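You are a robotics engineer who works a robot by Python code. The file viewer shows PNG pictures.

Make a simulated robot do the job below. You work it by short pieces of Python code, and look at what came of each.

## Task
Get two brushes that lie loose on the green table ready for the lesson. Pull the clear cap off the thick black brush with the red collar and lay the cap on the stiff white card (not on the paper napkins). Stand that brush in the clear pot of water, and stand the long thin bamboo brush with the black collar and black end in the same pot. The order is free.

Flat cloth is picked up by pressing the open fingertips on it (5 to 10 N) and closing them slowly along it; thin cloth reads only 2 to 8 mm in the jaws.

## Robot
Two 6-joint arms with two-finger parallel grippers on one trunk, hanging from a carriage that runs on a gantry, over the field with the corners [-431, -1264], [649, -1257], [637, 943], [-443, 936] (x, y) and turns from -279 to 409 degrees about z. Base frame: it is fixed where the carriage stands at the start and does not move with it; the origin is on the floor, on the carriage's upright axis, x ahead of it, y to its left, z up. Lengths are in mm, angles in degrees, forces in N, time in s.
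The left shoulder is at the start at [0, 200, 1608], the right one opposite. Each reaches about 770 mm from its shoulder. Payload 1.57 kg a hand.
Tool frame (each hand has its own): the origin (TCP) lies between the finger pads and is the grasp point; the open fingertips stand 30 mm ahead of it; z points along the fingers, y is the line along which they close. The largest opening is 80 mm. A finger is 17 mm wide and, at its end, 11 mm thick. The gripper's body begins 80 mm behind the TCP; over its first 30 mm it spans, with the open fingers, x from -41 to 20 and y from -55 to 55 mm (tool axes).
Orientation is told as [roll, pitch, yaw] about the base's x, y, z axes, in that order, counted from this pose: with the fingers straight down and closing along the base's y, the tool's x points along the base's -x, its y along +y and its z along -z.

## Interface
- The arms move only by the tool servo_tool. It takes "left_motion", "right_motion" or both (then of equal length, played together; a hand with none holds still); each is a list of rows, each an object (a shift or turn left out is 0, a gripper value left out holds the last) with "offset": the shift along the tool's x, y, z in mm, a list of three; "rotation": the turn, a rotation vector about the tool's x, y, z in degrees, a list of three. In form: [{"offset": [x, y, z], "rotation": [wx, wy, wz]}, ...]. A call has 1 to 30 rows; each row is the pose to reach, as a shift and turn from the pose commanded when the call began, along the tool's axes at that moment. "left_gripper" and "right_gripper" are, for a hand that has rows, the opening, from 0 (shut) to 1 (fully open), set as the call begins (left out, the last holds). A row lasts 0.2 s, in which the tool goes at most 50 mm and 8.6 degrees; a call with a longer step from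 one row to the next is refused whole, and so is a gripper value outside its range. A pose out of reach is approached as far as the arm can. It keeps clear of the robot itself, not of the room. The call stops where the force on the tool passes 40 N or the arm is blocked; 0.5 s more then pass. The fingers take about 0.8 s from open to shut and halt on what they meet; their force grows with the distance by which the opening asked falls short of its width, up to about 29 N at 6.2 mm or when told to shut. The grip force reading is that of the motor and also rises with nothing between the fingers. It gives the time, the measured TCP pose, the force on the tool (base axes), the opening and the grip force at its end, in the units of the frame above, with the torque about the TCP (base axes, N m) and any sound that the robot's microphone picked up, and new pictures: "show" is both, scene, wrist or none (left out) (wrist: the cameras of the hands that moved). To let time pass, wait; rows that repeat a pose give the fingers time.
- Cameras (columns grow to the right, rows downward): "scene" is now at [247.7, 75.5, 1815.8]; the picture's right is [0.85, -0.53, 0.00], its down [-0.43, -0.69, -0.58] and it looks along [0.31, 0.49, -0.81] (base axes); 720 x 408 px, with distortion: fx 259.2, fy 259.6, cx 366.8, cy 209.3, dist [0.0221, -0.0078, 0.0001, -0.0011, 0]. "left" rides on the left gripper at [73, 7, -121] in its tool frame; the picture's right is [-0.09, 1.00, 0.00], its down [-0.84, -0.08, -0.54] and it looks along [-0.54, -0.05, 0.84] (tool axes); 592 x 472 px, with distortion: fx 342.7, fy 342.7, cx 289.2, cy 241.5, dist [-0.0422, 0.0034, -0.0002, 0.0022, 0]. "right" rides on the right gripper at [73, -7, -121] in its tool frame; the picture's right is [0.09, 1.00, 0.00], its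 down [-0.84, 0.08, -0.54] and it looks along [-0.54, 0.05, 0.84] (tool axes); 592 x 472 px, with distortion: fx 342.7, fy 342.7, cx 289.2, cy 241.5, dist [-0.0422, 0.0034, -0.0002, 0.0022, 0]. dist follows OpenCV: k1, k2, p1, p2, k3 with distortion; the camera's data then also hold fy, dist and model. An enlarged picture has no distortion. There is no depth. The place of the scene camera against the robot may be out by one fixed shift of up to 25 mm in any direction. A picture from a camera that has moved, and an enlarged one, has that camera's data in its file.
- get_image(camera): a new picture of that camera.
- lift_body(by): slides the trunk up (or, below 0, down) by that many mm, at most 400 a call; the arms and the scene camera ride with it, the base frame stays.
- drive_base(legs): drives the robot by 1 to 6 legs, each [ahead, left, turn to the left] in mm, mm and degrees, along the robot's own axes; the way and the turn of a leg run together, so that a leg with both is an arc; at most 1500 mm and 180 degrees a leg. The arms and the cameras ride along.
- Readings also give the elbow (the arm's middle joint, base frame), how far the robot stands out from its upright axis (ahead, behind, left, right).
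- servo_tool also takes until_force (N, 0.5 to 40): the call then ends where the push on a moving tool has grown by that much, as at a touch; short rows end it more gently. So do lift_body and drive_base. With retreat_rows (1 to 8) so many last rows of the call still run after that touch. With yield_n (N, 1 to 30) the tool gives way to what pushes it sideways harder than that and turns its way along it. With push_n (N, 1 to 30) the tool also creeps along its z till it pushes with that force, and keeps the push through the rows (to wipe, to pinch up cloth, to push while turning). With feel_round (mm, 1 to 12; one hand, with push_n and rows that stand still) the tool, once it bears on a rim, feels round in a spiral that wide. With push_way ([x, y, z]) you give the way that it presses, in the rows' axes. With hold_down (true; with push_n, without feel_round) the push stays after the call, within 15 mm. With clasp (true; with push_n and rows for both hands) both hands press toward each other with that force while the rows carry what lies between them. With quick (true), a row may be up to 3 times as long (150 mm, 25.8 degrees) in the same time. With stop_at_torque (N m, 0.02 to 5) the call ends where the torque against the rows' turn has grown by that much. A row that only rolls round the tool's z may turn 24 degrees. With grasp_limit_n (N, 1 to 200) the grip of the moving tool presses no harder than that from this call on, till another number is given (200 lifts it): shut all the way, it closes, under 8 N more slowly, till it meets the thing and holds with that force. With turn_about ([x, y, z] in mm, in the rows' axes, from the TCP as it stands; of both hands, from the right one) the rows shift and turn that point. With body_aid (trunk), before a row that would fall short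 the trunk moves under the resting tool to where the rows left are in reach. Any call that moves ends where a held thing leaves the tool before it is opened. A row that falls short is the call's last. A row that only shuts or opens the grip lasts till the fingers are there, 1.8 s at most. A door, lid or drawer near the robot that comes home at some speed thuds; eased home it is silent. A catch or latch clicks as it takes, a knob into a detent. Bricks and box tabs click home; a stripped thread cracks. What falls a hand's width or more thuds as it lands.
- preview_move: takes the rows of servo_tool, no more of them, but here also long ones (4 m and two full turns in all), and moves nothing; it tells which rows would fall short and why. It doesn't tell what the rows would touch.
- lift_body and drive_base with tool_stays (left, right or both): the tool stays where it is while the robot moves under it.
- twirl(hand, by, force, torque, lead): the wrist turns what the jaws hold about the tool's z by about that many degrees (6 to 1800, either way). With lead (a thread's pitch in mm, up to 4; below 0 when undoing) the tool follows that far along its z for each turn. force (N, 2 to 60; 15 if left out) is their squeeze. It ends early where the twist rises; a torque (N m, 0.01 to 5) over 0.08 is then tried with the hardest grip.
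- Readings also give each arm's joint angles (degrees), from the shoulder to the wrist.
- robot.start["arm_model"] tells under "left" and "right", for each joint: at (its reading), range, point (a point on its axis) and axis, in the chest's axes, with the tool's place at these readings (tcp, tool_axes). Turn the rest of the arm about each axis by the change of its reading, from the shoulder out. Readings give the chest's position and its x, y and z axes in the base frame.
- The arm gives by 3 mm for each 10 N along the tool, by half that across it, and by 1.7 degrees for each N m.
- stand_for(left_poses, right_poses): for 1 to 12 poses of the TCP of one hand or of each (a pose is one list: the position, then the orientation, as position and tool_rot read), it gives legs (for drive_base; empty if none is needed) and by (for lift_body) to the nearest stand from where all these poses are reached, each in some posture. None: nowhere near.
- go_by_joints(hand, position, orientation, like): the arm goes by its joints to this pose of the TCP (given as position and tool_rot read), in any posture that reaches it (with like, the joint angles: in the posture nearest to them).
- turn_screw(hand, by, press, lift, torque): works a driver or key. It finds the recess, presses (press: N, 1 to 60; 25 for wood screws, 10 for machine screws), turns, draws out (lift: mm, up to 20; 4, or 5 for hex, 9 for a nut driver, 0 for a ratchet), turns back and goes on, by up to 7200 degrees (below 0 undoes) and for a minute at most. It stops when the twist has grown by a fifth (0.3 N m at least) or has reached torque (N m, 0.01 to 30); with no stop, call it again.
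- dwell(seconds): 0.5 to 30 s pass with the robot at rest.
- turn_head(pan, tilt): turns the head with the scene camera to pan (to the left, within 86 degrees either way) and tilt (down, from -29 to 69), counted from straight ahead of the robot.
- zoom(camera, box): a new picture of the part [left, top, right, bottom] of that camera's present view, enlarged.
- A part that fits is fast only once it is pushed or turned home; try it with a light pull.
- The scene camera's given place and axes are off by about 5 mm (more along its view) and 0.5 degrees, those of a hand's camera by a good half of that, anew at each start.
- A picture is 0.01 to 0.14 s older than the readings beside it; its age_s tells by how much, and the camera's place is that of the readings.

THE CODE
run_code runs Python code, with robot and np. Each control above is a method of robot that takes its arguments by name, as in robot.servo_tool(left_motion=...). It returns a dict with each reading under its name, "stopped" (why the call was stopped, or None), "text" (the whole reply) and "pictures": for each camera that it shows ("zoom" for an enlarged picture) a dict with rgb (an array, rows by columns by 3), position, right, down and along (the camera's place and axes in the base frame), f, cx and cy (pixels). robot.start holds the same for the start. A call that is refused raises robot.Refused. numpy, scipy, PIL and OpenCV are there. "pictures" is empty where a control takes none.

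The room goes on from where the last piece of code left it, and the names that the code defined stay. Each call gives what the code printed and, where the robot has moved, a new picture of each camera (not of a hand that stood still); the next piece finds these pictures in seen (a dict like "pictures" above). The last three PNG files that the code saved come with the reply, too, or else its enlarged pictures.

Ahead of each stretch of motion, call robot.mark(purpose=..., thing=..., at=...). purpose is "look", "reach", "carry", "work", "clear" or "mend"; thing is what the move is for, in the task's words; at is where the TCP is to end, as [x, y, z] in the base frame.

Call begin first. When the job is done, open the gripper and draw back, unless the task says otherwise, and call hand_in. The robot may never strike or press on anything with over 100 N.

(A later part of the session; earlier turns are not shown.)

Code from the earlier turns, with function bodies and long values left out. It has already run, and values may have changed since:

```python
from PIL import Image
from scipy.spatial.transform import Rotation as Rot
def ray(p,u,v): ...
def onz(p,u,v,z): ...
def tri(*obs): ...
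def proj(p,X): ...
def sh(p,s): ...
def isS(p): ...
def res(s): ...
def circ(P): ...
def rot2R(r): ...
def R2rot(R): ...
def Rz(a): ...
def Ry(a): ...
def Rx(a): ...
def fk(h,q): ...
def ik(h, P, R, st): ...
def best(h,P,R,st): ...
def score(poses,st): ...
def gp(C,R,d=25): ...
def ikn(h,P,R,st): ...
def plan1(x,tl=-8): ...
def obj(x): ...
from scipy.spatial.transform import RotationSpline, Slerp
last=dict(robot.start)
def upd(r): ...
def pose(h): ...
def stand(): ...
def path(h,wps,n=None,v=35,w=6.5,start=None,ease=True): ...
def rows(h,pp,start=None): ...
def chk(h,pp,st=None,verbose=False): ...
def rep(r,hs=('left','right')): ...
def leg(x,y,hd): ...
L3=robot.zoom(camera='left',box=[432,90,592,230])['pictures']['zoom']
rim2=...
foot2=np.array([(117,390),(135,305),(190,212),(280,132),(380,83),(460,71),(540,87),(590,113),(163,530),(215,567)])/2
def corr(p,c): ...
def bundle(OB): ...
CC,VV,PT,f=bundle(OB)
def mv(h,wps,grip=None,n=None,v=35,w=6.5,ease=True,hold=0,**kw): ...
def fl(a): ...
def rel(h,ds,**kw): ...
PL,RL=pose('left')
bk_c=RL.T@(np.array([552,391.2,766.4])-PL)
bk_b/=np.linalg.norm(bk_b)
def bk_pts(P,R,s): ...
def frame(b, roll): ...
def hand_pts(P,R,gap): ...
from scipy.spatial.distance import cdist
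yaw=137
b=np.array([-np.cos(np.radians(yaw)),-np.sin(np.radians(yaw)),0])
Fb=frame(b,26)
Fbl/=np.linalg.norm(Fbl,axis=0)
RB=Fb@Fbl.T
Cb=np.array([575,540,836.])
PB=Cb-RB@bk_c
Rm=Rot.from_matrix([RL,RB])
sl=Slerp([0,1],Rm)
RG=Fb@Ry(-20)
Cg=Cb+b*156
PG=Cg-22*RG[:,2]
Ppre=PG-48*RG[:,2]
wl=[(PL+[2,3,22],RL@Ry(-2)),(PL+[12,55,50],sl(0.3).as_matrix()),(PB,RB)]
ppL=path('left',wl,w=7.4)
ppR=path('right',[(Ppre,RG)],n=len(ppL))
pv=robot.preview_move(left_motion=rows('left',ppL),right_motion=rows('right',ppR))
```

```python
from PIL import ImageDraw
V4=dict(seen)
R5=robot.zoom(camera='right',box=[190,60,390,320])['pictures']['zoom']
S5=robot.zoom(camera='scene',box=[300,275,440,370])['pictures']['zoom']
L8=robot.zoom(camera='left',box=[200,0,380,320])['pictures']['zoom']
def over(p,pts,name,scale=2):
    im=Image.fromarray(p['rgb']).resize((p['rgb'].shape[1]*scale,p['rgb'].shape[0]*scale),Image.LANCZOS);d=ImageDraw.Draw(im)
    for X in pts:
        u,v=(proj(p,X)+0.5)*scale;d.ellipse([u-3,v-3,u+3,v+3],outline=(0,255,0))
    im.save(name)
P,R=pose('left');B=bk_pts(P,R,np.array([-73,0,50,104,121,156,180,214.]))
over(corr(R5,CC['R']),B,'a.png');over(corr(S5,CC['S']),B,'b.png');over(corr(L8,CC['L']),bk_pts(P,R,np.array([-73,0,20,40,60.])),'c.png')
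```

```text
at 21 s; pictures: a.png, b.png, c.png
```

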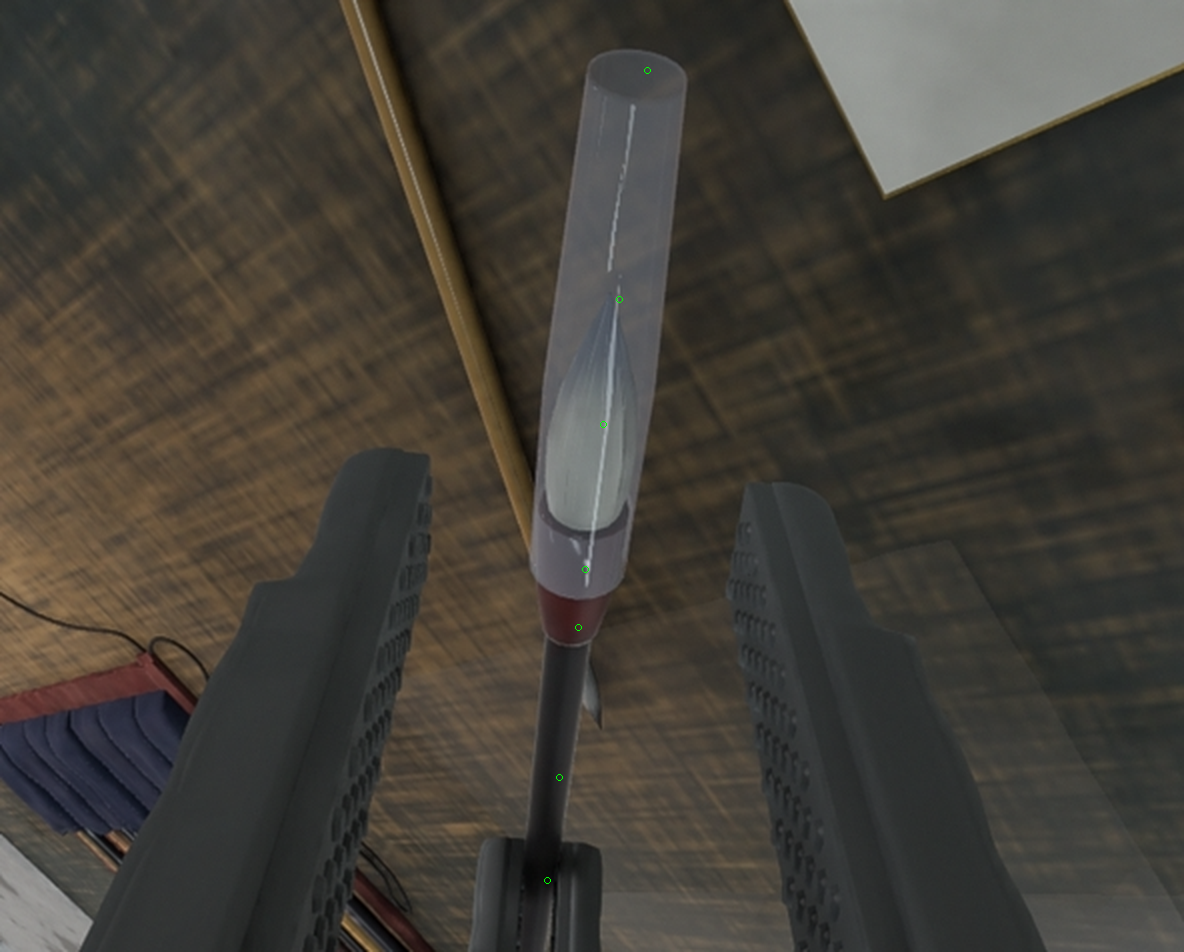

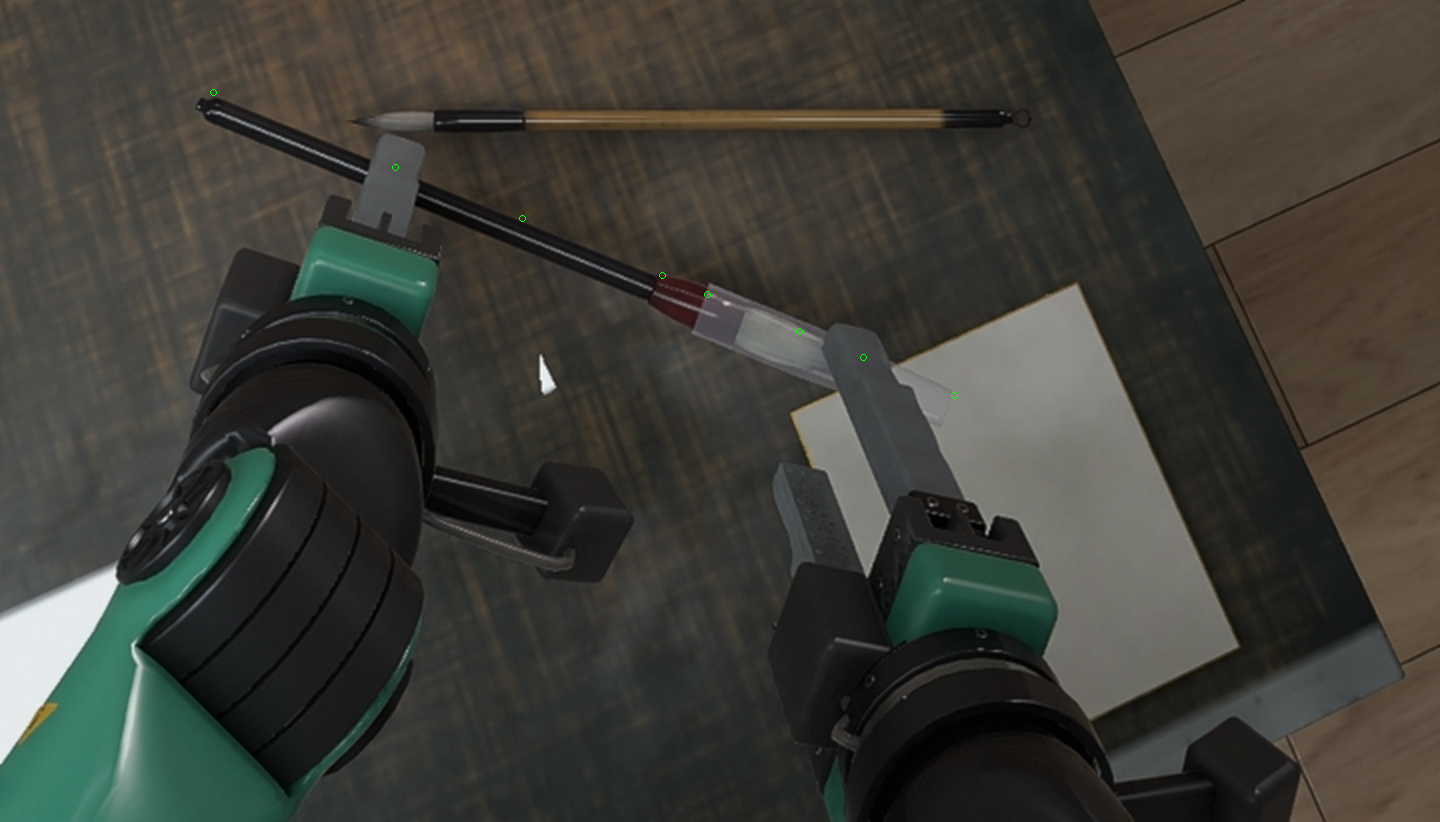

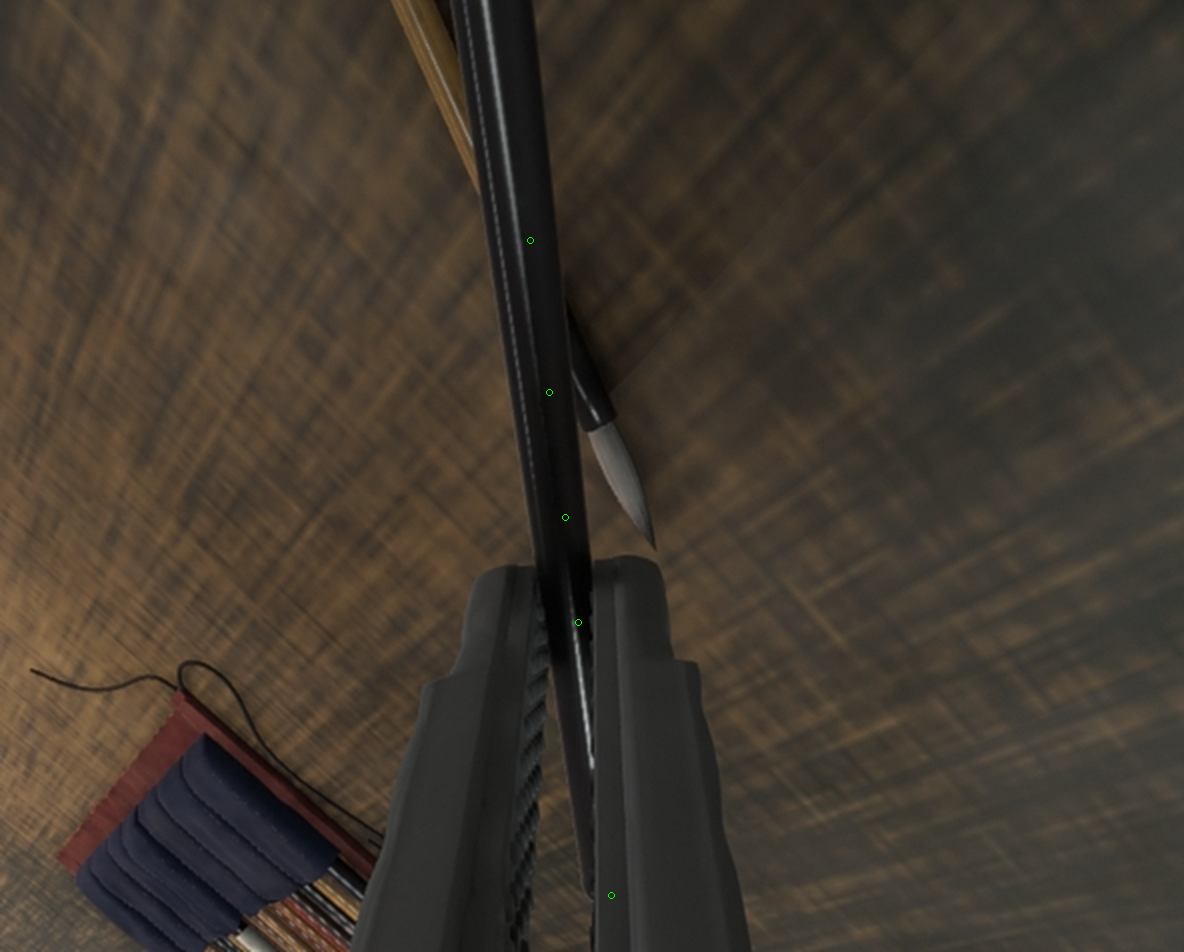

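```python
P,R=pose('left');bw=R@bk_b;Fb2=R@Fbl
RG=Fb2@Ry(-20);Cg=bk_pts(P,R,np.array([155.]))[0];PG=Cg-24*RG[:,2]-0.4*RG[:,1];print(PG,R2rot(RG))
robot.mark(purpose='reach',thing='clear cap',at=fl(PG))
r=mv('right',[(PG,RG)],n=6,grip=0.42)
R6=robot.zoom(camera='right',box=[200,40,390,300])['pictures']['zoom']
Pr,Rr=pose('right');print('cap axis in right tool',Rr.T@(Cg-Pr),Rr.T@bw)
```

```text
[687.19 420.52 855.75] [-27.34 -18.15 145.99]
right rows 6 min joint margin 19.1 min reach margin 43.8 end q [-39.  -4.   0.  61. -14. -26. -32.]
t 22.9 stopped None stand (536.8, 211.9, 60.1, 1506.3)
right [685.4, 420.5, 856.8] [-27.2, -18.2, 146.3] F [-1.2, -0.4, -0.2] gap 34.3 0.0 q [-38.1, -4.2, 0.0, 61.3, -12.9, -25.7, -33.7]
cap axis in right tool [ 1.81 -0.35 24.94] [ 0.94  0.01 -0.35]
at 23 s; pictures: scene, right, 059_zoom.png
```

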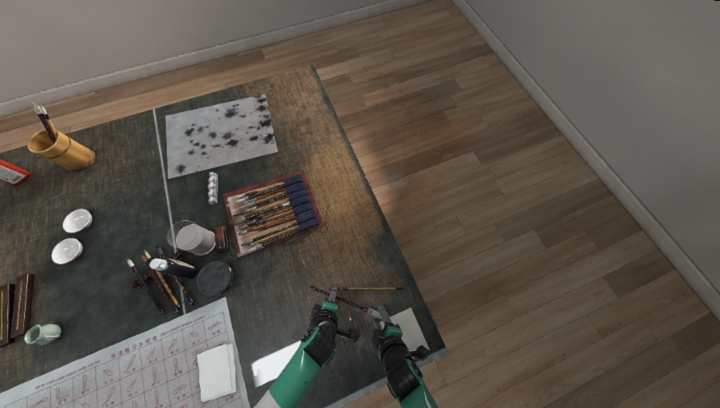

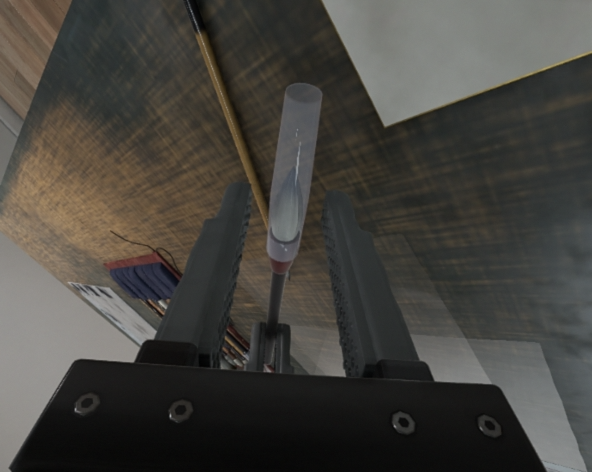

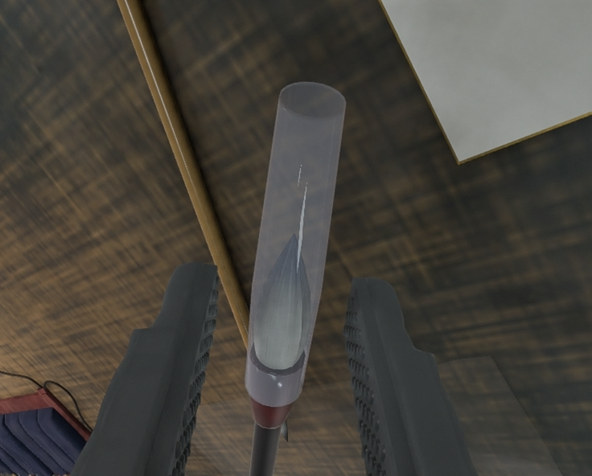

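```python
X,e=tri((corr(R5,CC['R']),318.5,37.5),(corr(R6,CC['R']),312,100));print('cap tip in right tool',Rr.T@(X-Pr),e,'pred',Rr.T@(bk_pts(P,R,np.array([214.]))[0]-Pr))
X,e=tri((R5,318.5,37.5),(R6,312,100));print('uncorrected',Rr.T@(X-Pr),e)
tipz=(Rr.T@(X-Pr));print('axis z at pad centre',tipz[2]+tipz[0]*0.35/0.94)
if 18<tipz[2]+tipz[0]*0.35/0.94<28:
    r=upd(robot.servo_tool(right_motion=[{'offset':[0,0,0.8],'rotation':[0,0,0]}]*5,right_gripper=0.0));rep(r)
```

```text
cap tip in right tool [56.07 -0.17 10.4 ] [0.8, 0.8] pred [57.18 -0.04  4.58]
uncorrected [53.27 -0.09 14.85] [0.8, 0.8]
axis z at pad centre 34.68645791781435
at 23 s; pictures: none, as the robot has not moved
```

```python
S6=robot.zoom(camera='scene',box=[345,295,415,345])['pictures']['zoom']
Pr,Rr=pose('right');g=last['right_finger_gap']/2
tips=[Pr+Rr@np.array([x,y,30]) for x in(-8.5,8.5) for y in(-g,g)]
over(corr(S6,CC['S']),tips+list(bk_pts(P,R,np.array([50,104,121,156,180,214.]))),'a.png')
over(corr(R6,CC['R']),tips+list(bk_pts(P,R,np.array([50,104,121,156,180,214.]))),'b.png')
print(Rr.T@(S6['position']-Pr))
```

```text
[-295.12 -365.01 -695.01]
at 23 s; pictures: a.png, b.png
```

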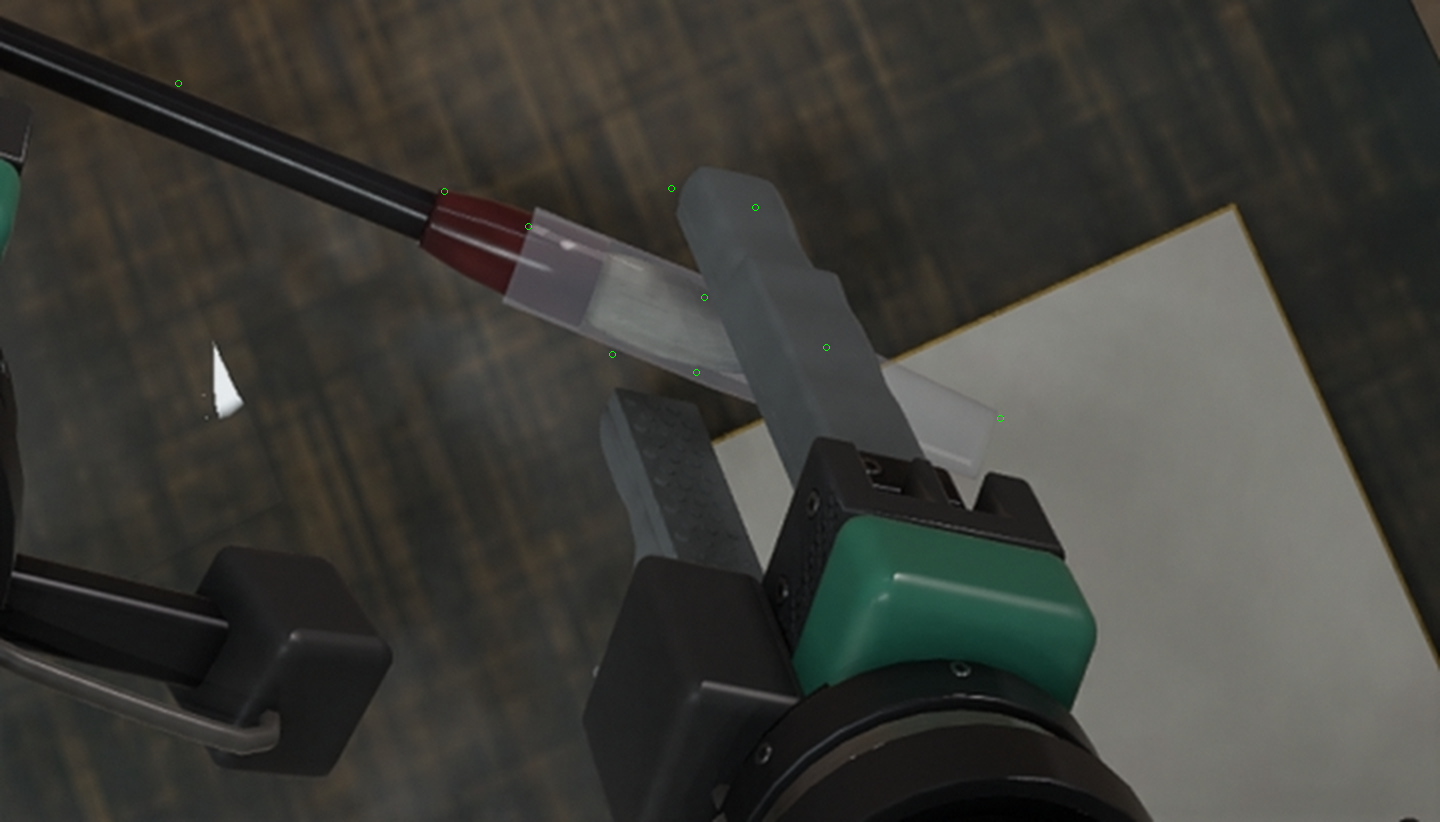

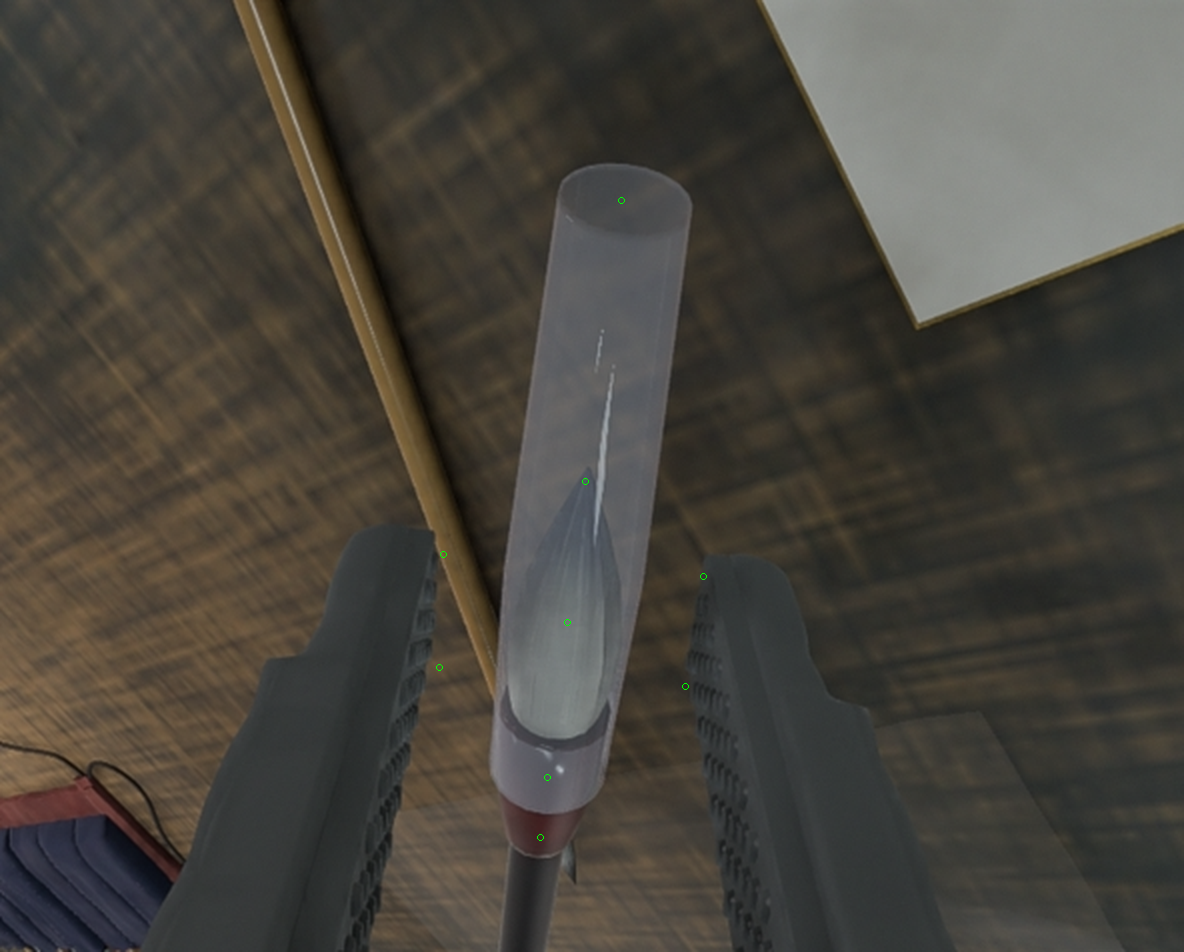

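```python
r=upd(robot.servo_tool(right_motion=[{'offset':[0,0,0],'rotation':[0,0,0]}],right_gripper=0.0));rep(r)
```

```text
t 23.4 stopped None stand (536.8, 211.9, 60.1, 1506.3)
left [570.5, 527.5, 858.4] [-26.3, -8.8, 141.0] F [0.6, -0.4, 0.4] gap 8.1 28.8 q [-24.7, -2.7, 0.0, 63.4, -23.4, -39.4, 119.1]
right [685.3, 420.6, 856.7] [-27.2, -18.2, 146.3] F [-0.6, 0.0, -0.5] gap 16.1 28.8 q [-38.1, -4.1, 0.0, 61.2, -12.9, -25.7, -33.6]
at 23 s; pictures: scene, right
```

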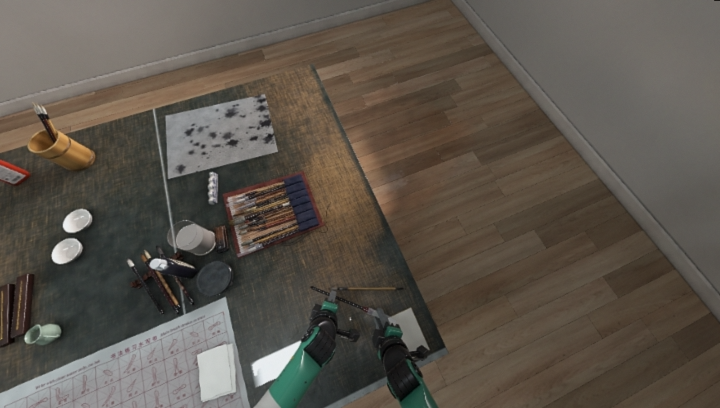

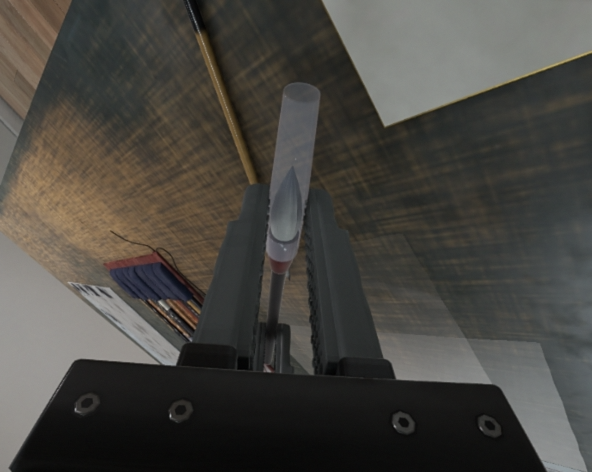

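```python
Pr,Rr=pose('right');cap_c=Rr.T@(bk_pts(P,R,np.array([153.]))[0]-Pr);cap_b=Rr.T@bw
robot.mark(purpose='work',thing='clear cap',at=fl(Pr+bw*45))
r=rel('right',[bw*s for s in (1.5,3.5,6,9,12,16,20,24)]);rep(r,('left',));print([l for l in r['text'].split('\n') if 'sound' in l or 'hear' in l or 'click' in l])
S7=robot.zoom(camera='scene',box=[300,275,440,370])['pictures']['zoom']
```

```text
t 25.6 stopped None stand (536.8, 211.9, 60.1, 1506.3)
right [705.4, 402.5, 855.5] [-27.2, -18.2, 146.3] F [0.0, -0.2, 0.2] gap 16.1 29.0 q [-32.8, -7.6, 0.0, 64.8, -6.5, -25.0, -43.9]
heard pop
t 25.6 stopped None stand (536.8, 211.9, 60.1, 1506.3)
left [570.6, 527.4, 858.4] [-26.2, -8.8, 141.0] F [0.3, 0.2, -0.5] gap 8.1 28.7 q [-24.7, -2.7, 0.0, 63.4, -23.4, -39.4, 119.0]
heard pop
['heard: pop']
at 26 s; pictures: scene, right, 065_zoom.png
```

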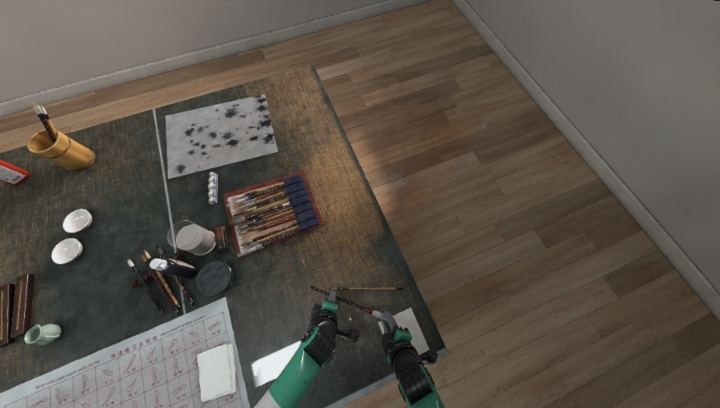

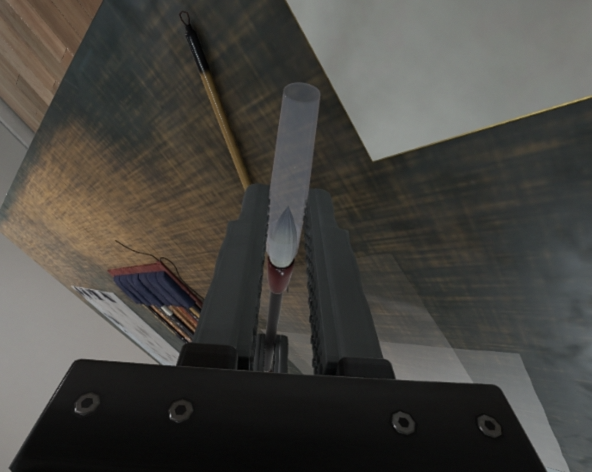

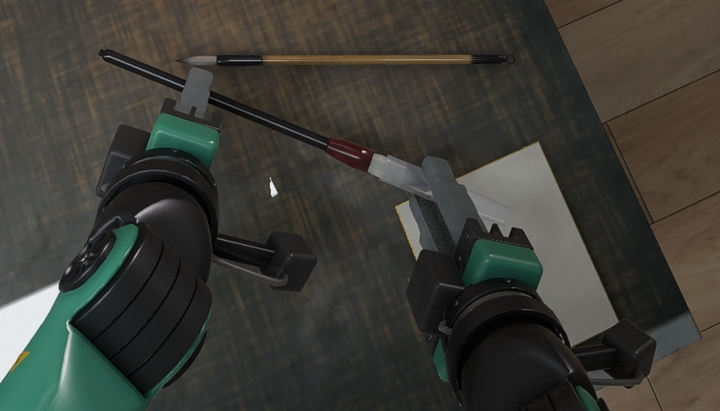

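```python
for z in (760,): print('foot',circ([onz(corr(L3,CC['L']),u,v,z) for u,v in foot2]))
for z in (870,873,876,879): print('rim',z,circ([onz(corr(L3,CC['L']),u,v,z) for u,v in rim2]))
POT=np.array([198,898.])
def brush_pose(tip,phi,lean,c,Fl,stip):
    u=np.array([np.cos(np.radians(phi)),np.sin(np.radians(phi)),0]);l=np.radians(lean)
    bb=-(u*np.sin(l)+np.array([0,0,np.cos(l)]));zz=u*np.cos(l)-np.array([0,0,np.sin(l)])
    R=np.c_[bb,np.cross(zz,bb),zz]@Fl.T;return np.array(tip)-bb*stip-R@c,R
def uv(phi): return np.array([np.cos(np.radians(phi)),np.sin(np.radians(phi))])
st3=(365,635,118,1506.3);phi1=100
Pf,Rf=brush_pose([*(POT-36*uv(phi1)),767],phi1,33,bk_c,Fbl,182)
Phv,Rhv=brush_pose([*(POT+12*uv(phi1)),905],phi1,33,bk_c,Fbl,182)
print(Pf,R2rot(Rf),ikn('left',Pf,Rf,st3));print(Phv,ikn('left',Phv,Rhv,st3))
def xfer(P,R,sa,sb):
    M=Rz(sb[2]-sa[2]);return M@(P-np.array([sa[0],sa[1],sa[3]]))+np.array([sb[0],sb[1],sb[3]]),M@R
Pc,Rc=xfer(Phv,Rhv,st3,stand());print('carry',Pc,R2rot(Rc))
PL,RL=pose('left');Pr,Rr=pose('right')
# cap on the card
cy=100;bc=np.array([-np.cos(np.radians(cy)),-np.sin(np.radians(cy)),-0.022]);Fc=frame(bc,0)
def Floc(bv):
    z=np.array([0,0,1.])-bv*bv[2];z/=np.linalg.norm(z);return np.c_[bv,np.cross(z,bv),z]
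RC=Fc@Floc(cap_b).T;Cc=np.array([740.4,342,770.5])-12*bc;PC=Cc-RC@cap_c;print(PC,R2rot(RC),ikn('right',PC,RC,stand()))
nA=6
uA=np.array([.08,.22,.42,.64,.84,1.0])
A_L=[(PL-bw*36*u,RL) for u in uA];A_R=[(Pr+bw*16*u,Rr) for u in uA]
B_L=path('left',[(A_L[-1][0]-bw*22+[0,8,8],RL),(Pc,Rc)],start=A_L[-1]);
B_R=path('right',[(PC+[0,15,40],Slerp([0,1],Rot.from_matrix([Rr,RC]))(0.7).as_matrix()),(PC+[0,0,9],RC)],start=A_R[-1],n=len(B_L)-2)
B_R=[A_R[-1]]*0+B_R+[B_R[-1]]*2
ppL=A_L+B_L;ppR=A_R+B_R;chk('left',ppL,verbose=True);chk('right',ppR)
for (P1,R1_),(P2,R2_) in zip(ppL,ppR):
    B=bk_pts(P1,R1_,np.arange(-73,184,4.));Cp=P2+(R2_@(cap_c[:,None]+np.outer(cap_b,np.arange(-32,62,4.)))).T
    print(round(B[:,2].min()),round(cdist(B,Cp).min()),round(cdist(B,hand_pts(P2,R2_,16)).min()),round(Cp[:,2].min()),end=' | ')
```

```text
foot (array([193.06, 901.64]), np.float64(46.34931185376351), np.float64(0.2349720793977923))
rim 870 (array([191.01, 905.56]), np.float64(46.47833997140423), np.float64(0.5261582783261005))
rim 873 (array([192.26, 903.23]), np.float64(46.014189826933816), np.float64(0.5209038643090125))
rim 876 (array([193.51, 900.91]), np.float64(45.55003968246953), np.float64(0.5156494502917326))
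rim 879 (array([194.76, 898.59]), np.float64(45.085889537983164), np.float64(0.5103950362977514))
[190.96 936.81 929.44] [  0.09 -66.52  99.9 ] (array([-39.19,   2.97,   0.  ,  43.35,  47.63,  26.66, -35.68]), np.float64(41.352606144217795), np.float64(16.84152777660904), np.float64(196.00835926508555))
[ 182.62  984.08 1067.44] (array([-35.07,  -4.75,   0.  ,  92.02, -37.08, -26.52,  41.  ]), np.float64(28.482920965288223), np.float64(117.48292848687544), np.float64(241.38797002048298))
carry [ 735.6   551.9  1067.44] [  0.09 -66.52  42.  ]
[739.53 344.59 794.5 ] [ -0.13 -21.44 100.35] (array([-13.68,  -1.04,   0.  ,  42.21,  23.83, -23.57, -46.99]), np.float64(31.43181775277942), np.float64(15.531904356028804), np.float64(157.4529082000326))
   [568. 529. 858.] [-24.  -3.   0.  64. -23. -39. 118.] 15.8 48.6
   [565. 533. 858.] [-23.  -3.   0.  64. -22. -39. 116.] 16.3 49.0
   [560. 538. 858.] [-21.  -3.   0.  64. -21. -38. 114.] 16.9 49.5
   [554. 543. 858.] [-18.  -4.   0.  64. -20. -37. 111.] 17.5 49.9
   [549. 548. 859.] [-16.  -4.   0.  65. -19. -37. 108.] 18.1 50.1
   [544. 552. 859.] [-15.  -4.   0.  65. -18. -36. 106.] 18.5 50.3
   [532. 570. 863.] [ -9.  -4.   0.  66. -13. -36.  96.] 18.5 52.6
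   [528. 575. 870.] [ -7.  -4.   0.  68. -12. -38.  93.] 17.1 57.5
   [528. 575. 877.] [ -7.  -5.   0.  71. -12. -39.  92.] 15.5 64.1
   [529. 575. 885.] [ -8.  -6.   0.  74. -12. -41.  91.] 14.4 71.2
   [529. 575. 895.] [ -8.  -8.   0.  78. -13. -41.  90.] 13.7 78.8
   [531. 575. 904.] [ -9.  -9.   0.  81. -14. -41.  88.] 13.6 86.5
   [533. 574. 915.] [-11. -11.   0.  84. -16. -41.  86.] 14.2 94.0
   [537. 574. 926.] [-12. -13.   0.  86. -19. -40.  84.] 15.3 101.1
   [542. 573. 938.] [-14. -14.   0.  88. -22. -38.  82.] 16.9 107.4
   [550. 573. 950.] [-16. -15.   0.  90. -25. -36.  80.] 18.9 112.8
   [560. 571. 963.] [-18. -16.   0.  92. -29. -34.  77.] 21.1 117.2
   [573. 570. 975.] [-20. -17.   0.  93. -32. -32.  74.] 23.3 120.6
   [588. 568. 988.] [-22. -17.   0.  94. -35. -30.  71.] 25.3 123.1
   [ 605.  566. 1001.] [-24. -17.   0.  95. -37. -28.  67.] 26.9 124.8
   [ 625.  564. 1014.] [-26. -16.   0.  95. -39. -27.  63.] 28.2 125.8
   [ 647.  562. 1026.] [-28. -14.   0.  95. -40. -26.  58.] 28.9 126.0
   [ 669.  559. 1038.] [-30. -12.   0.  95. -39. -26.  54.] 29.2 125.2
   [ 692.  557. 1049.] [-32. -10.   0.  94. -39. -26.  49.] 29.2 123.5
   [ 715.  554. 1059.] [-34.  -7.   0.  93. -38. -26.  45.] 28.9 120.9
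   [ 736.  552. 1067.] [-35.  -5.   0.  92. -37. -27.  41.] 28.5 117.5
left rows 26 min joint margin 13.6 min reach margin 48.6 end q [-35.  -5.   0.  92. -37. -27.  41.]
right rows 26 min joint margin 22.7 min reach margin 24.1 end q [-14.  -4.   0.  49.  21. -27. -43.]
835 1 8 834 | 835 1 8 834 | 835 2 12 834 | 835 2 22 834 | 835 8 32 834 | 835 17 40 834 | 840 41 63 833 | 846 51 74 832 | 852 57 79 831 | 857 62 84 830 | 861 69 89 828 | 863 77 94 826 | 865 85 99 824 | 865 95 105 821 | 864 105 112 818 | 863 115 118 815 | 861 124 122 812 | 861 133 127 809 | 862 140 132 805 | 864 147 135 800 | 868 153 138 794 | 874 159 141 788 | 881 165 144 783 | 889 171 148 778 | 897 174 152 778 | 904 177 158 778 |
at 26 s; pictures: none, as the robot has not moved
```

```python
uA=np.array([.10,.27,.50,.76,1.0])
A_L=[(PL-bw*38*u,RL) for u in uA];A_R=[(Pr+bw*16*u,Rr) for u in uA]
B_L=path('left',[(A_L[-1][0]+[8,14,45],Slerp([0,1],Rot.from_matrix([RL,Rc]))(0.15).as_matrix()),(Pc,Rc)],start=A_L[-1],w=7)
B_R=path('right',[(PC+[0,15,40],Slerp([0,1],Rot.from_matrix([Rr,RC]))(0.7).as_matrix()),(PC+[0,0,9],RC)],start=A_R[-1],n=len(B_L))
ppL=A_L+B_L;ppR=A_R+B_R;chk('left',ppL);chk('right',ppR)
cl=[]
for (P1,R1_),(P2,R2_) in zip(ppL,ppR):
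    B=bk_pts(P1,R1_,np.arange(-73,184,4.));Cp=P2+(R2_@(cap_c[:,None]+np.outer(cap_b,np.arange(-32,62,4.)))).T
    cl.append((round(B[:,2].min()),round(cdist(B,Cp).min()),round(cdist(B,hand_pts(P2,R2_,16)).min())))
print(cl)
pv=robot.preview_move(left_motion=rows('left',ppL),right_motion=rows('right',ppR));print(pv['text'])
if 'short' not in pv['text'] and min(c[1] for c in cl[5:])>18:
    robot.mark(purpose='carry',thing='clear cap',at=fl(PC))
    r=upd(robot.servo_tool(left_motion=rows('left',ppL),right_motion=rows('right',ppR)));rep(r)
```

```text
left rows 23 min joint margin 15.3 min reach margin 48.7 end q [-35.  -5.   0.  92. -37. -27.  41.]
right rows 23 min joint margin 22.7 min reach margin 24.1 end q [-14.  -4.   0.  49.  21. -27. -43.]
[(835, 2, 8), (835, 1, 8), (835, 1, 16), (835, 6, 29), (835, 19, 42), (840, 25, 48), (846, 35, 56), (851, 44, 64), (855, 54, 70), (858, 64, 76), (861, 74, 84), (865, 84, 91), (868, 93, 100), (872, 102, 107), (876, 110, 111), (880, 117, 115), (884, 125, 119), (887, 132, 124), (891, 141, 130), (895, 150, 137), (898, 160, 144), (902, 169, 151), (904, 177, 158)]
every row is in reach
t 30.7 stopped None stand (536.8, 211.9, 60.1, 1506.3)
left [734.4, 553.1, 1068.4] [-0.2, -66.6, 42.5] F [0.1, 0.1, -0.5] gap 8.1 28.8 q [-34.9, -4.6, 0.0, 92.1, -36.8, -26.6, 40.8]
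right [738.4, 347.1, 803.6] [-0.5, -21.4, 100.4] F [-0.3, 0.2, -0.2] gap 16.1 28.8 q [-14.4, -3.3, 0.0, 48.8, 19.6, -27.2, -41.9]
at 31 s; pictures: scene, right, left
```

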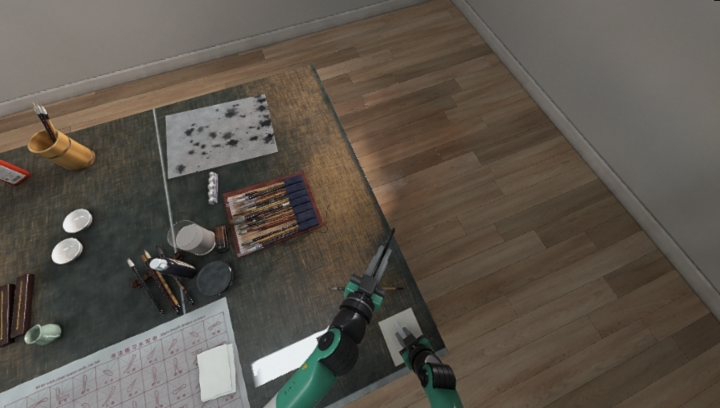

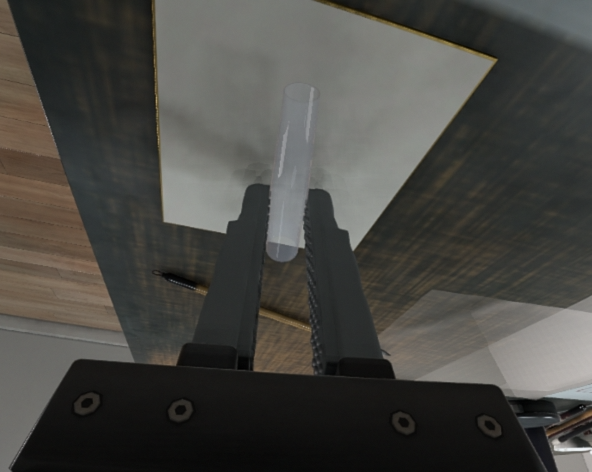

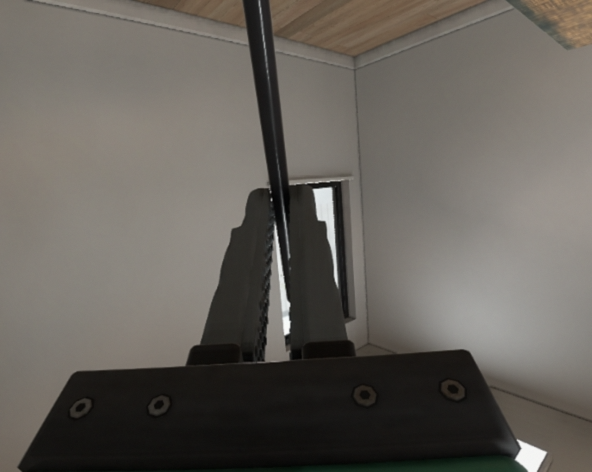

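```python
r=rel('right',[(0,-0.1*i,-d) for i,d in enumerate((3,5.5,7.5,9,10.2,11.4,12.6,13.6))],until_force=2.5)
R7=robot.zoom(camera='right',box=[200,60,390,280])['pictures']['zoom']
```

```text
t 32.5 stopped stopped in row 6 (right hand): the force on the tool changed by as much as was asked; the commanded pose now lies on the row's line, as far along as the tool got stand (536.8, 211.9, 60.1, 1506.2)
right [737.3, 346.3, 794.1] [-0.5, -21.4, 100.4] F [-0.4, -0.2, 0.7] gap 16.1 29.2 q [-14.5, -0.7, 0.0, 41.8, 22.9, -23.1, -45.5]
at 32 s; pictures: scene, right, 071_zoom.png
```

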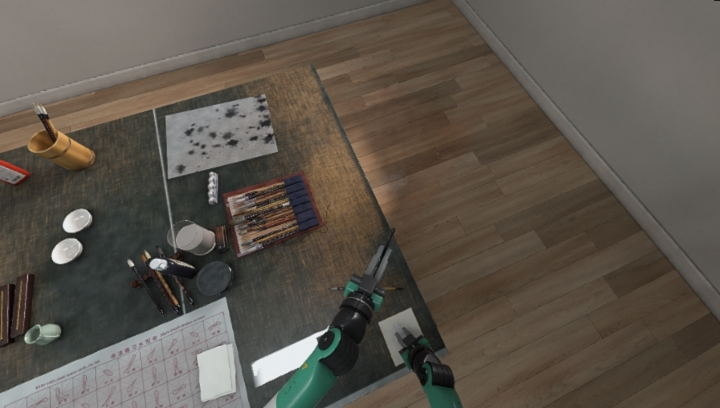

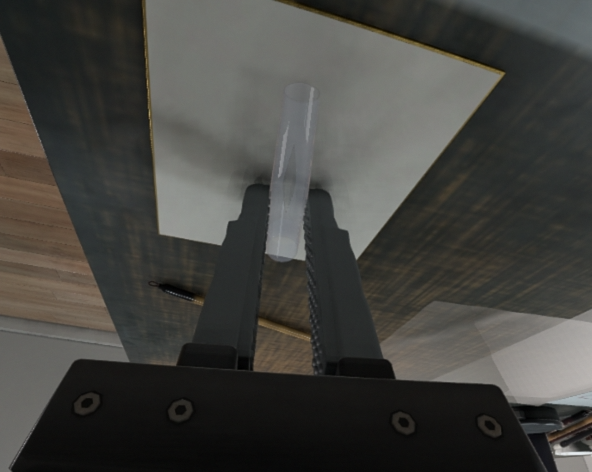

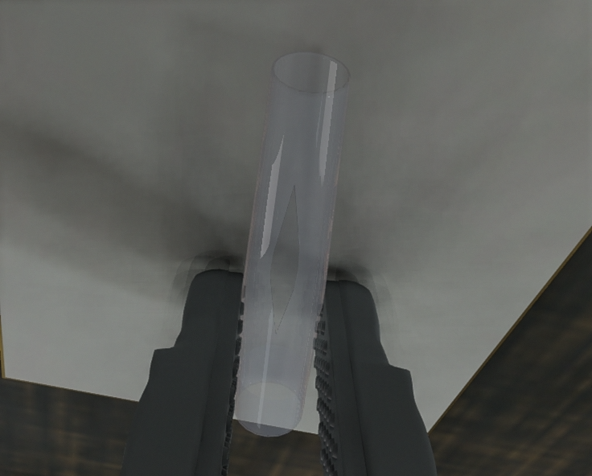

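```python
robot.mark(purpose='clear',thing='clear cap',at=[737,346,830])
r=rel('right',[(0,0,0.4),(0,0,0.6),(0,0,0.8),(0,0,1.0)],grip=0.38)
R7=robot.zoom(camera='right',box=[200,60,390,280])['pictures']['zoom']
```

```text
t 33.6 stopped None stand (536.8, 211.9, 60.1, 1506.3)
right [738.0, 345.9, 795.1] [-0.5, -21.4, 100.4] F [0.3, -0.1, 0.5] gap 30.2 0.1 q [-14.5, -1.0, 0.0, 42.6, 22.4, -23.6, -45.0]
at 34 s; pictures: scene, right, 074_zoom.png
```

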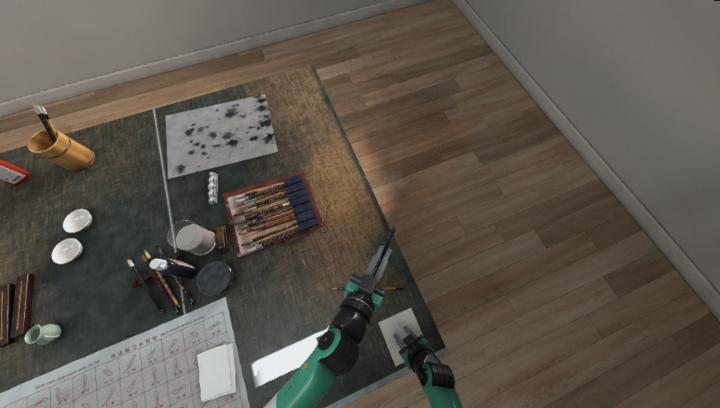

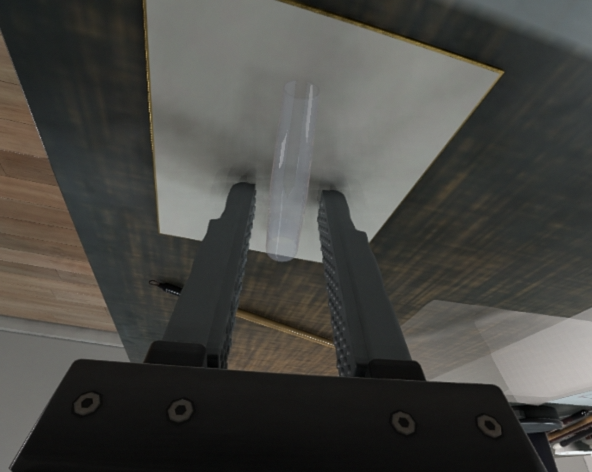

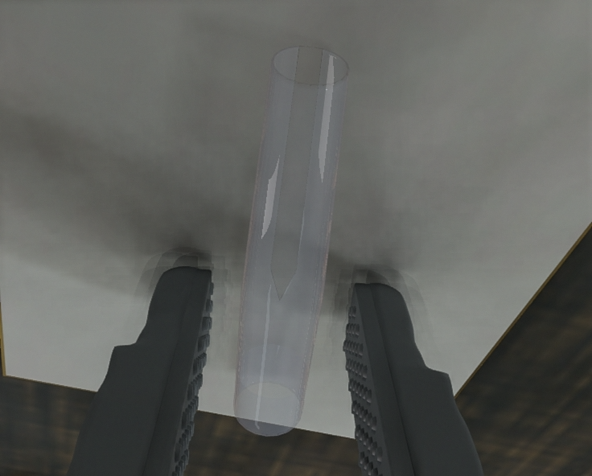

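```python
bm_tip=np.array([560.1,573.7,764.2]);bm_end=np.array([802.6,475.4,764.2]);bam_b=(bm_tip-bm_end)/np.linalg.norm(bm_tip-bm_end);bam_yaw=np.degrees(np.arctan2(-bam_b[1],-bam_b[0]))
st2=(605,345,90,1506.3)
RE=rot2R([0,4,bam_yaw]);CE=bm_tip-bam_b*186;PE=CE-26*RE[:,2];print(PE,bam_yaw,ikn('right',PE,RE,st2),ikn('right',PE+[0,0,15],RE,st2))
Pr,Rr=pose('right')
Rm2=rot2R([0,0,45]);Rm2=Rot.from_rotvec(np.radians(16)*np.array([np.sin(np.radians(105)),-np.cos(np.radians(105)),0])).as_matrix()@Rm2
Pm2=PE+[-8,18,42];print(Rm2[:,2],ikn('right',Pm2,Rm2,st2))
Pm1,Rm1=xfer(Pm2,Rm2,st2,stand());print(Pm1,R2rot(Rm1))
pp=path('right',[(Pr+[0,-3,27],Rr),(Pm1,Rm1)],w=7.5);chk('right',pp,verbose=True)
print([round(hand_pts(P,R,30)[:,2].min()) for P,R in pp],[round(R2rot(R)[2]) for P,R in pp])
print(leg(*st2[:3]))
```

```text
[734.16 503.14 790.14] -22.065705792735297 (array([-20.16,  -3.19,   0.  ,  49.14,   4.32, -43.34, 129.15]), np.float64(11.660966911015286), np.float64(24.231648127145377), np.float64(162.18490162170397)) (array([-20.16,  -6.57,   0.  ,  58.24,   3.92, -49.04, 129.72]), np.float64(5.957862872154905), np.float64(38.4548446270299), np.float64(162.18490162170397))
[-0.07  0.27 -0.96] (array([-28.22, -15.06,   0.  ,  71.84,  -5.48, -41.32,  76.85]), np.float64(13.68133770614164), np.float64(65.4942016260137), np.float64(131.92491162154448))
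[729.64 304.2  832.14] [13.95 -7.92 14.13]
   [738. 344. 817.] [-15.  -7.   0.  57.  17. -32. -38.] 23.2 37.0
   [738. 342. 823.] [-14.  -9.   0.  61.  16. -34. -37.] 21.1 43.8
   [738. 339. 824.] [-14.  -9.   0.  62.  15. -34. -35.] 20.8 46.0
   [738. 336. 826.] [-15. -10.   0.  64.  14. -34. -31.] 20.6 48.4
   [738. 333. 827.] [-15. -11.   0.  65.  13. -34. -26.] 20.5 50.8
   [737. 330. 828.] [-16. -12.   0.  66.  11. -34. -18.] 20.5 53.1
   [737. 327. 829.] [-17. -13.   0.  67.   9. -34.  -8.] 20.5 55.3
   [736. 324. 830.] [-19. -13.   0.  68.   7. -35.   3.] 20.3 57.4
   [735. 321. 831.] [-20. -14.   0.  69.   4. -35.  15.] 19.9 59.2
   [735. 318. 831.] [-22. -14.   0.  70.   1. -36.  27.] 19.2 60.7
   [734. 315. 832.] [-24. -15.   0.  70.  -1. -37.  39.] 18.3 62.0
   [733. 312. 832.] [-25. -15.   0.  71.  -3. -38.  50.] 17.2 63.0
   [732. 310. 832.] [-26. -15.   0.  71.  -4. -39.  59.] 16.1 63.9
   [731. 308. 832.] [-27. -15.   0.  71.  -5. -40.  66.] 15.2 64.6
   [730. 306. 832.] [-28. -15.   0.  72.  -5. -41.  72.] 14.3 65.1
   [730. 304. 832.] [-28. -15.   0.  72.  -5. -41.  77.] 13.7 65.5
right rows 16 min joint margin 13.7 min reach margin 37.0 end q [-28. -15.   0.  72.  -5. -41.  77.]
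[785, 792, 793, 794, 795, 796, 796, 796, 796, 796, 796, 796, 796, 796, 796, 796] [100, 100, 99, 96, 91, 85, 78, 70, 61, 52, 44, 36, 29, 23, 18, 14]
[147.86079804950808, -31.915834325853005, 29.9]
at 34 s; pictures: none, as the robot has not moved
```

```python
pp=[(Pr+[0,-1,9],Rr)]+pp
r=upd(robot.servo_tool(right_motion=rows('right',pp)));rep(r,('right',))
robot.mark(purpose='reach',thing='long thin bamboo brush',at=fl(PE))
r=upd(robot.drive_base(legs=[leg(*st2[:3])]));rep(r)
```

```text
t 37.5 stopped None stand (536.8, 211.9, 60.1, 1506.3)
right [729.9, 305.2, 831.6] [14.1, -7.8, 14.1] F [0.2, 0.9, 0.1] gap 30.2 0.1 q [-27.5, -14.9, 0.0, 71.9, -5.0, -41.3, 75.9]
t 39.5 stopped None stand (602.1, 340.3, 90.5, 1506.8)
left [603.8, 739.3, 1068.6] [-0.2, -66.6, 72.9] F [-0.2, -0.6, -0.7] gap 8.1 29.3 q [-34.8, -4.5, 0.0, 92.0, -36.9, -26.6, 40.9]
right [723.2, 522.0, 832.6] [14.2, -7.8, 44.4] F [0.1, -0.5, 0.6] gap 30.2 0.0 q [-27.5, -14.9, 0.0, 71.8, -4.9, -41.3, 75.7]
at 40 s; pictures: scene, right, left
```

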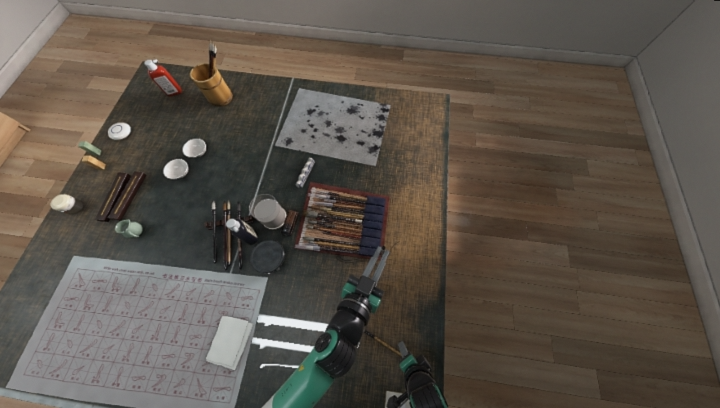

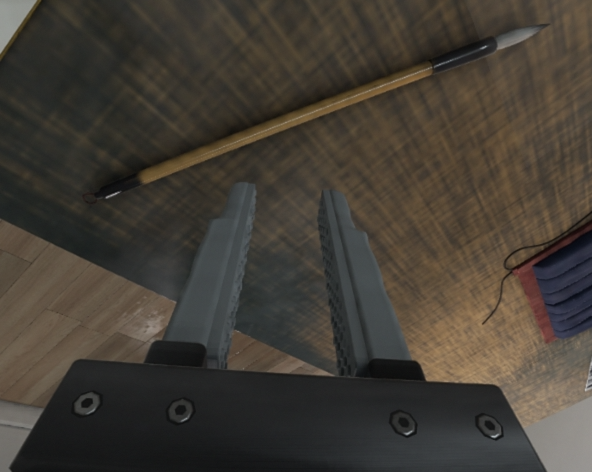

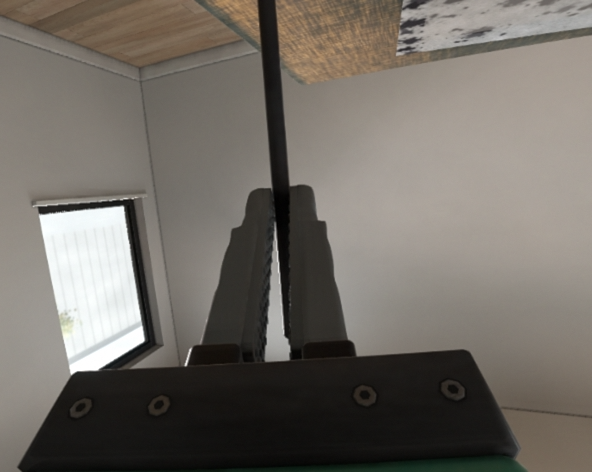

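```python
V5=dict(seen)
p=corr(V5['right'],CC['R'])
for nm,q in dict(tip=(549,24),c0=(496,44),c1=(433,66),mid=(290,120.5),e0=(139,178),end=(100,194)).items(): print(nm,onz(p,*q,764.2),onz(V5['right'],*q,764.2))
print('dia',np.linalg.norm(onz(p,287.5,114,764)-onz(p,292.5,127,764)))
S8=robot.zoom(camera='scene',box=[215,180,325,255])['pictures']['zoom']
```

```text
tip [560.96 570.34 764.2 ] [561.7  572.65 764.2 ]
c0 [589.69 559.14 764.2 ] [590.65 561.36 764.2 ]
c1 [622.86 545.02 764.2 ] [624.09 547.12 764.2 ]
mid [697.41 515.03 764.2 ] [699.29 516.86 764.2 ]
e0 [776.55 481.87 764.2 ] [779.2  483.35 764.2 ]
end [798.1  473.28 764.2 ] [800.97 474.66 764.2 ]
dia 7.795934667701285
at 40 s; pictures: 079_zoom.png
```

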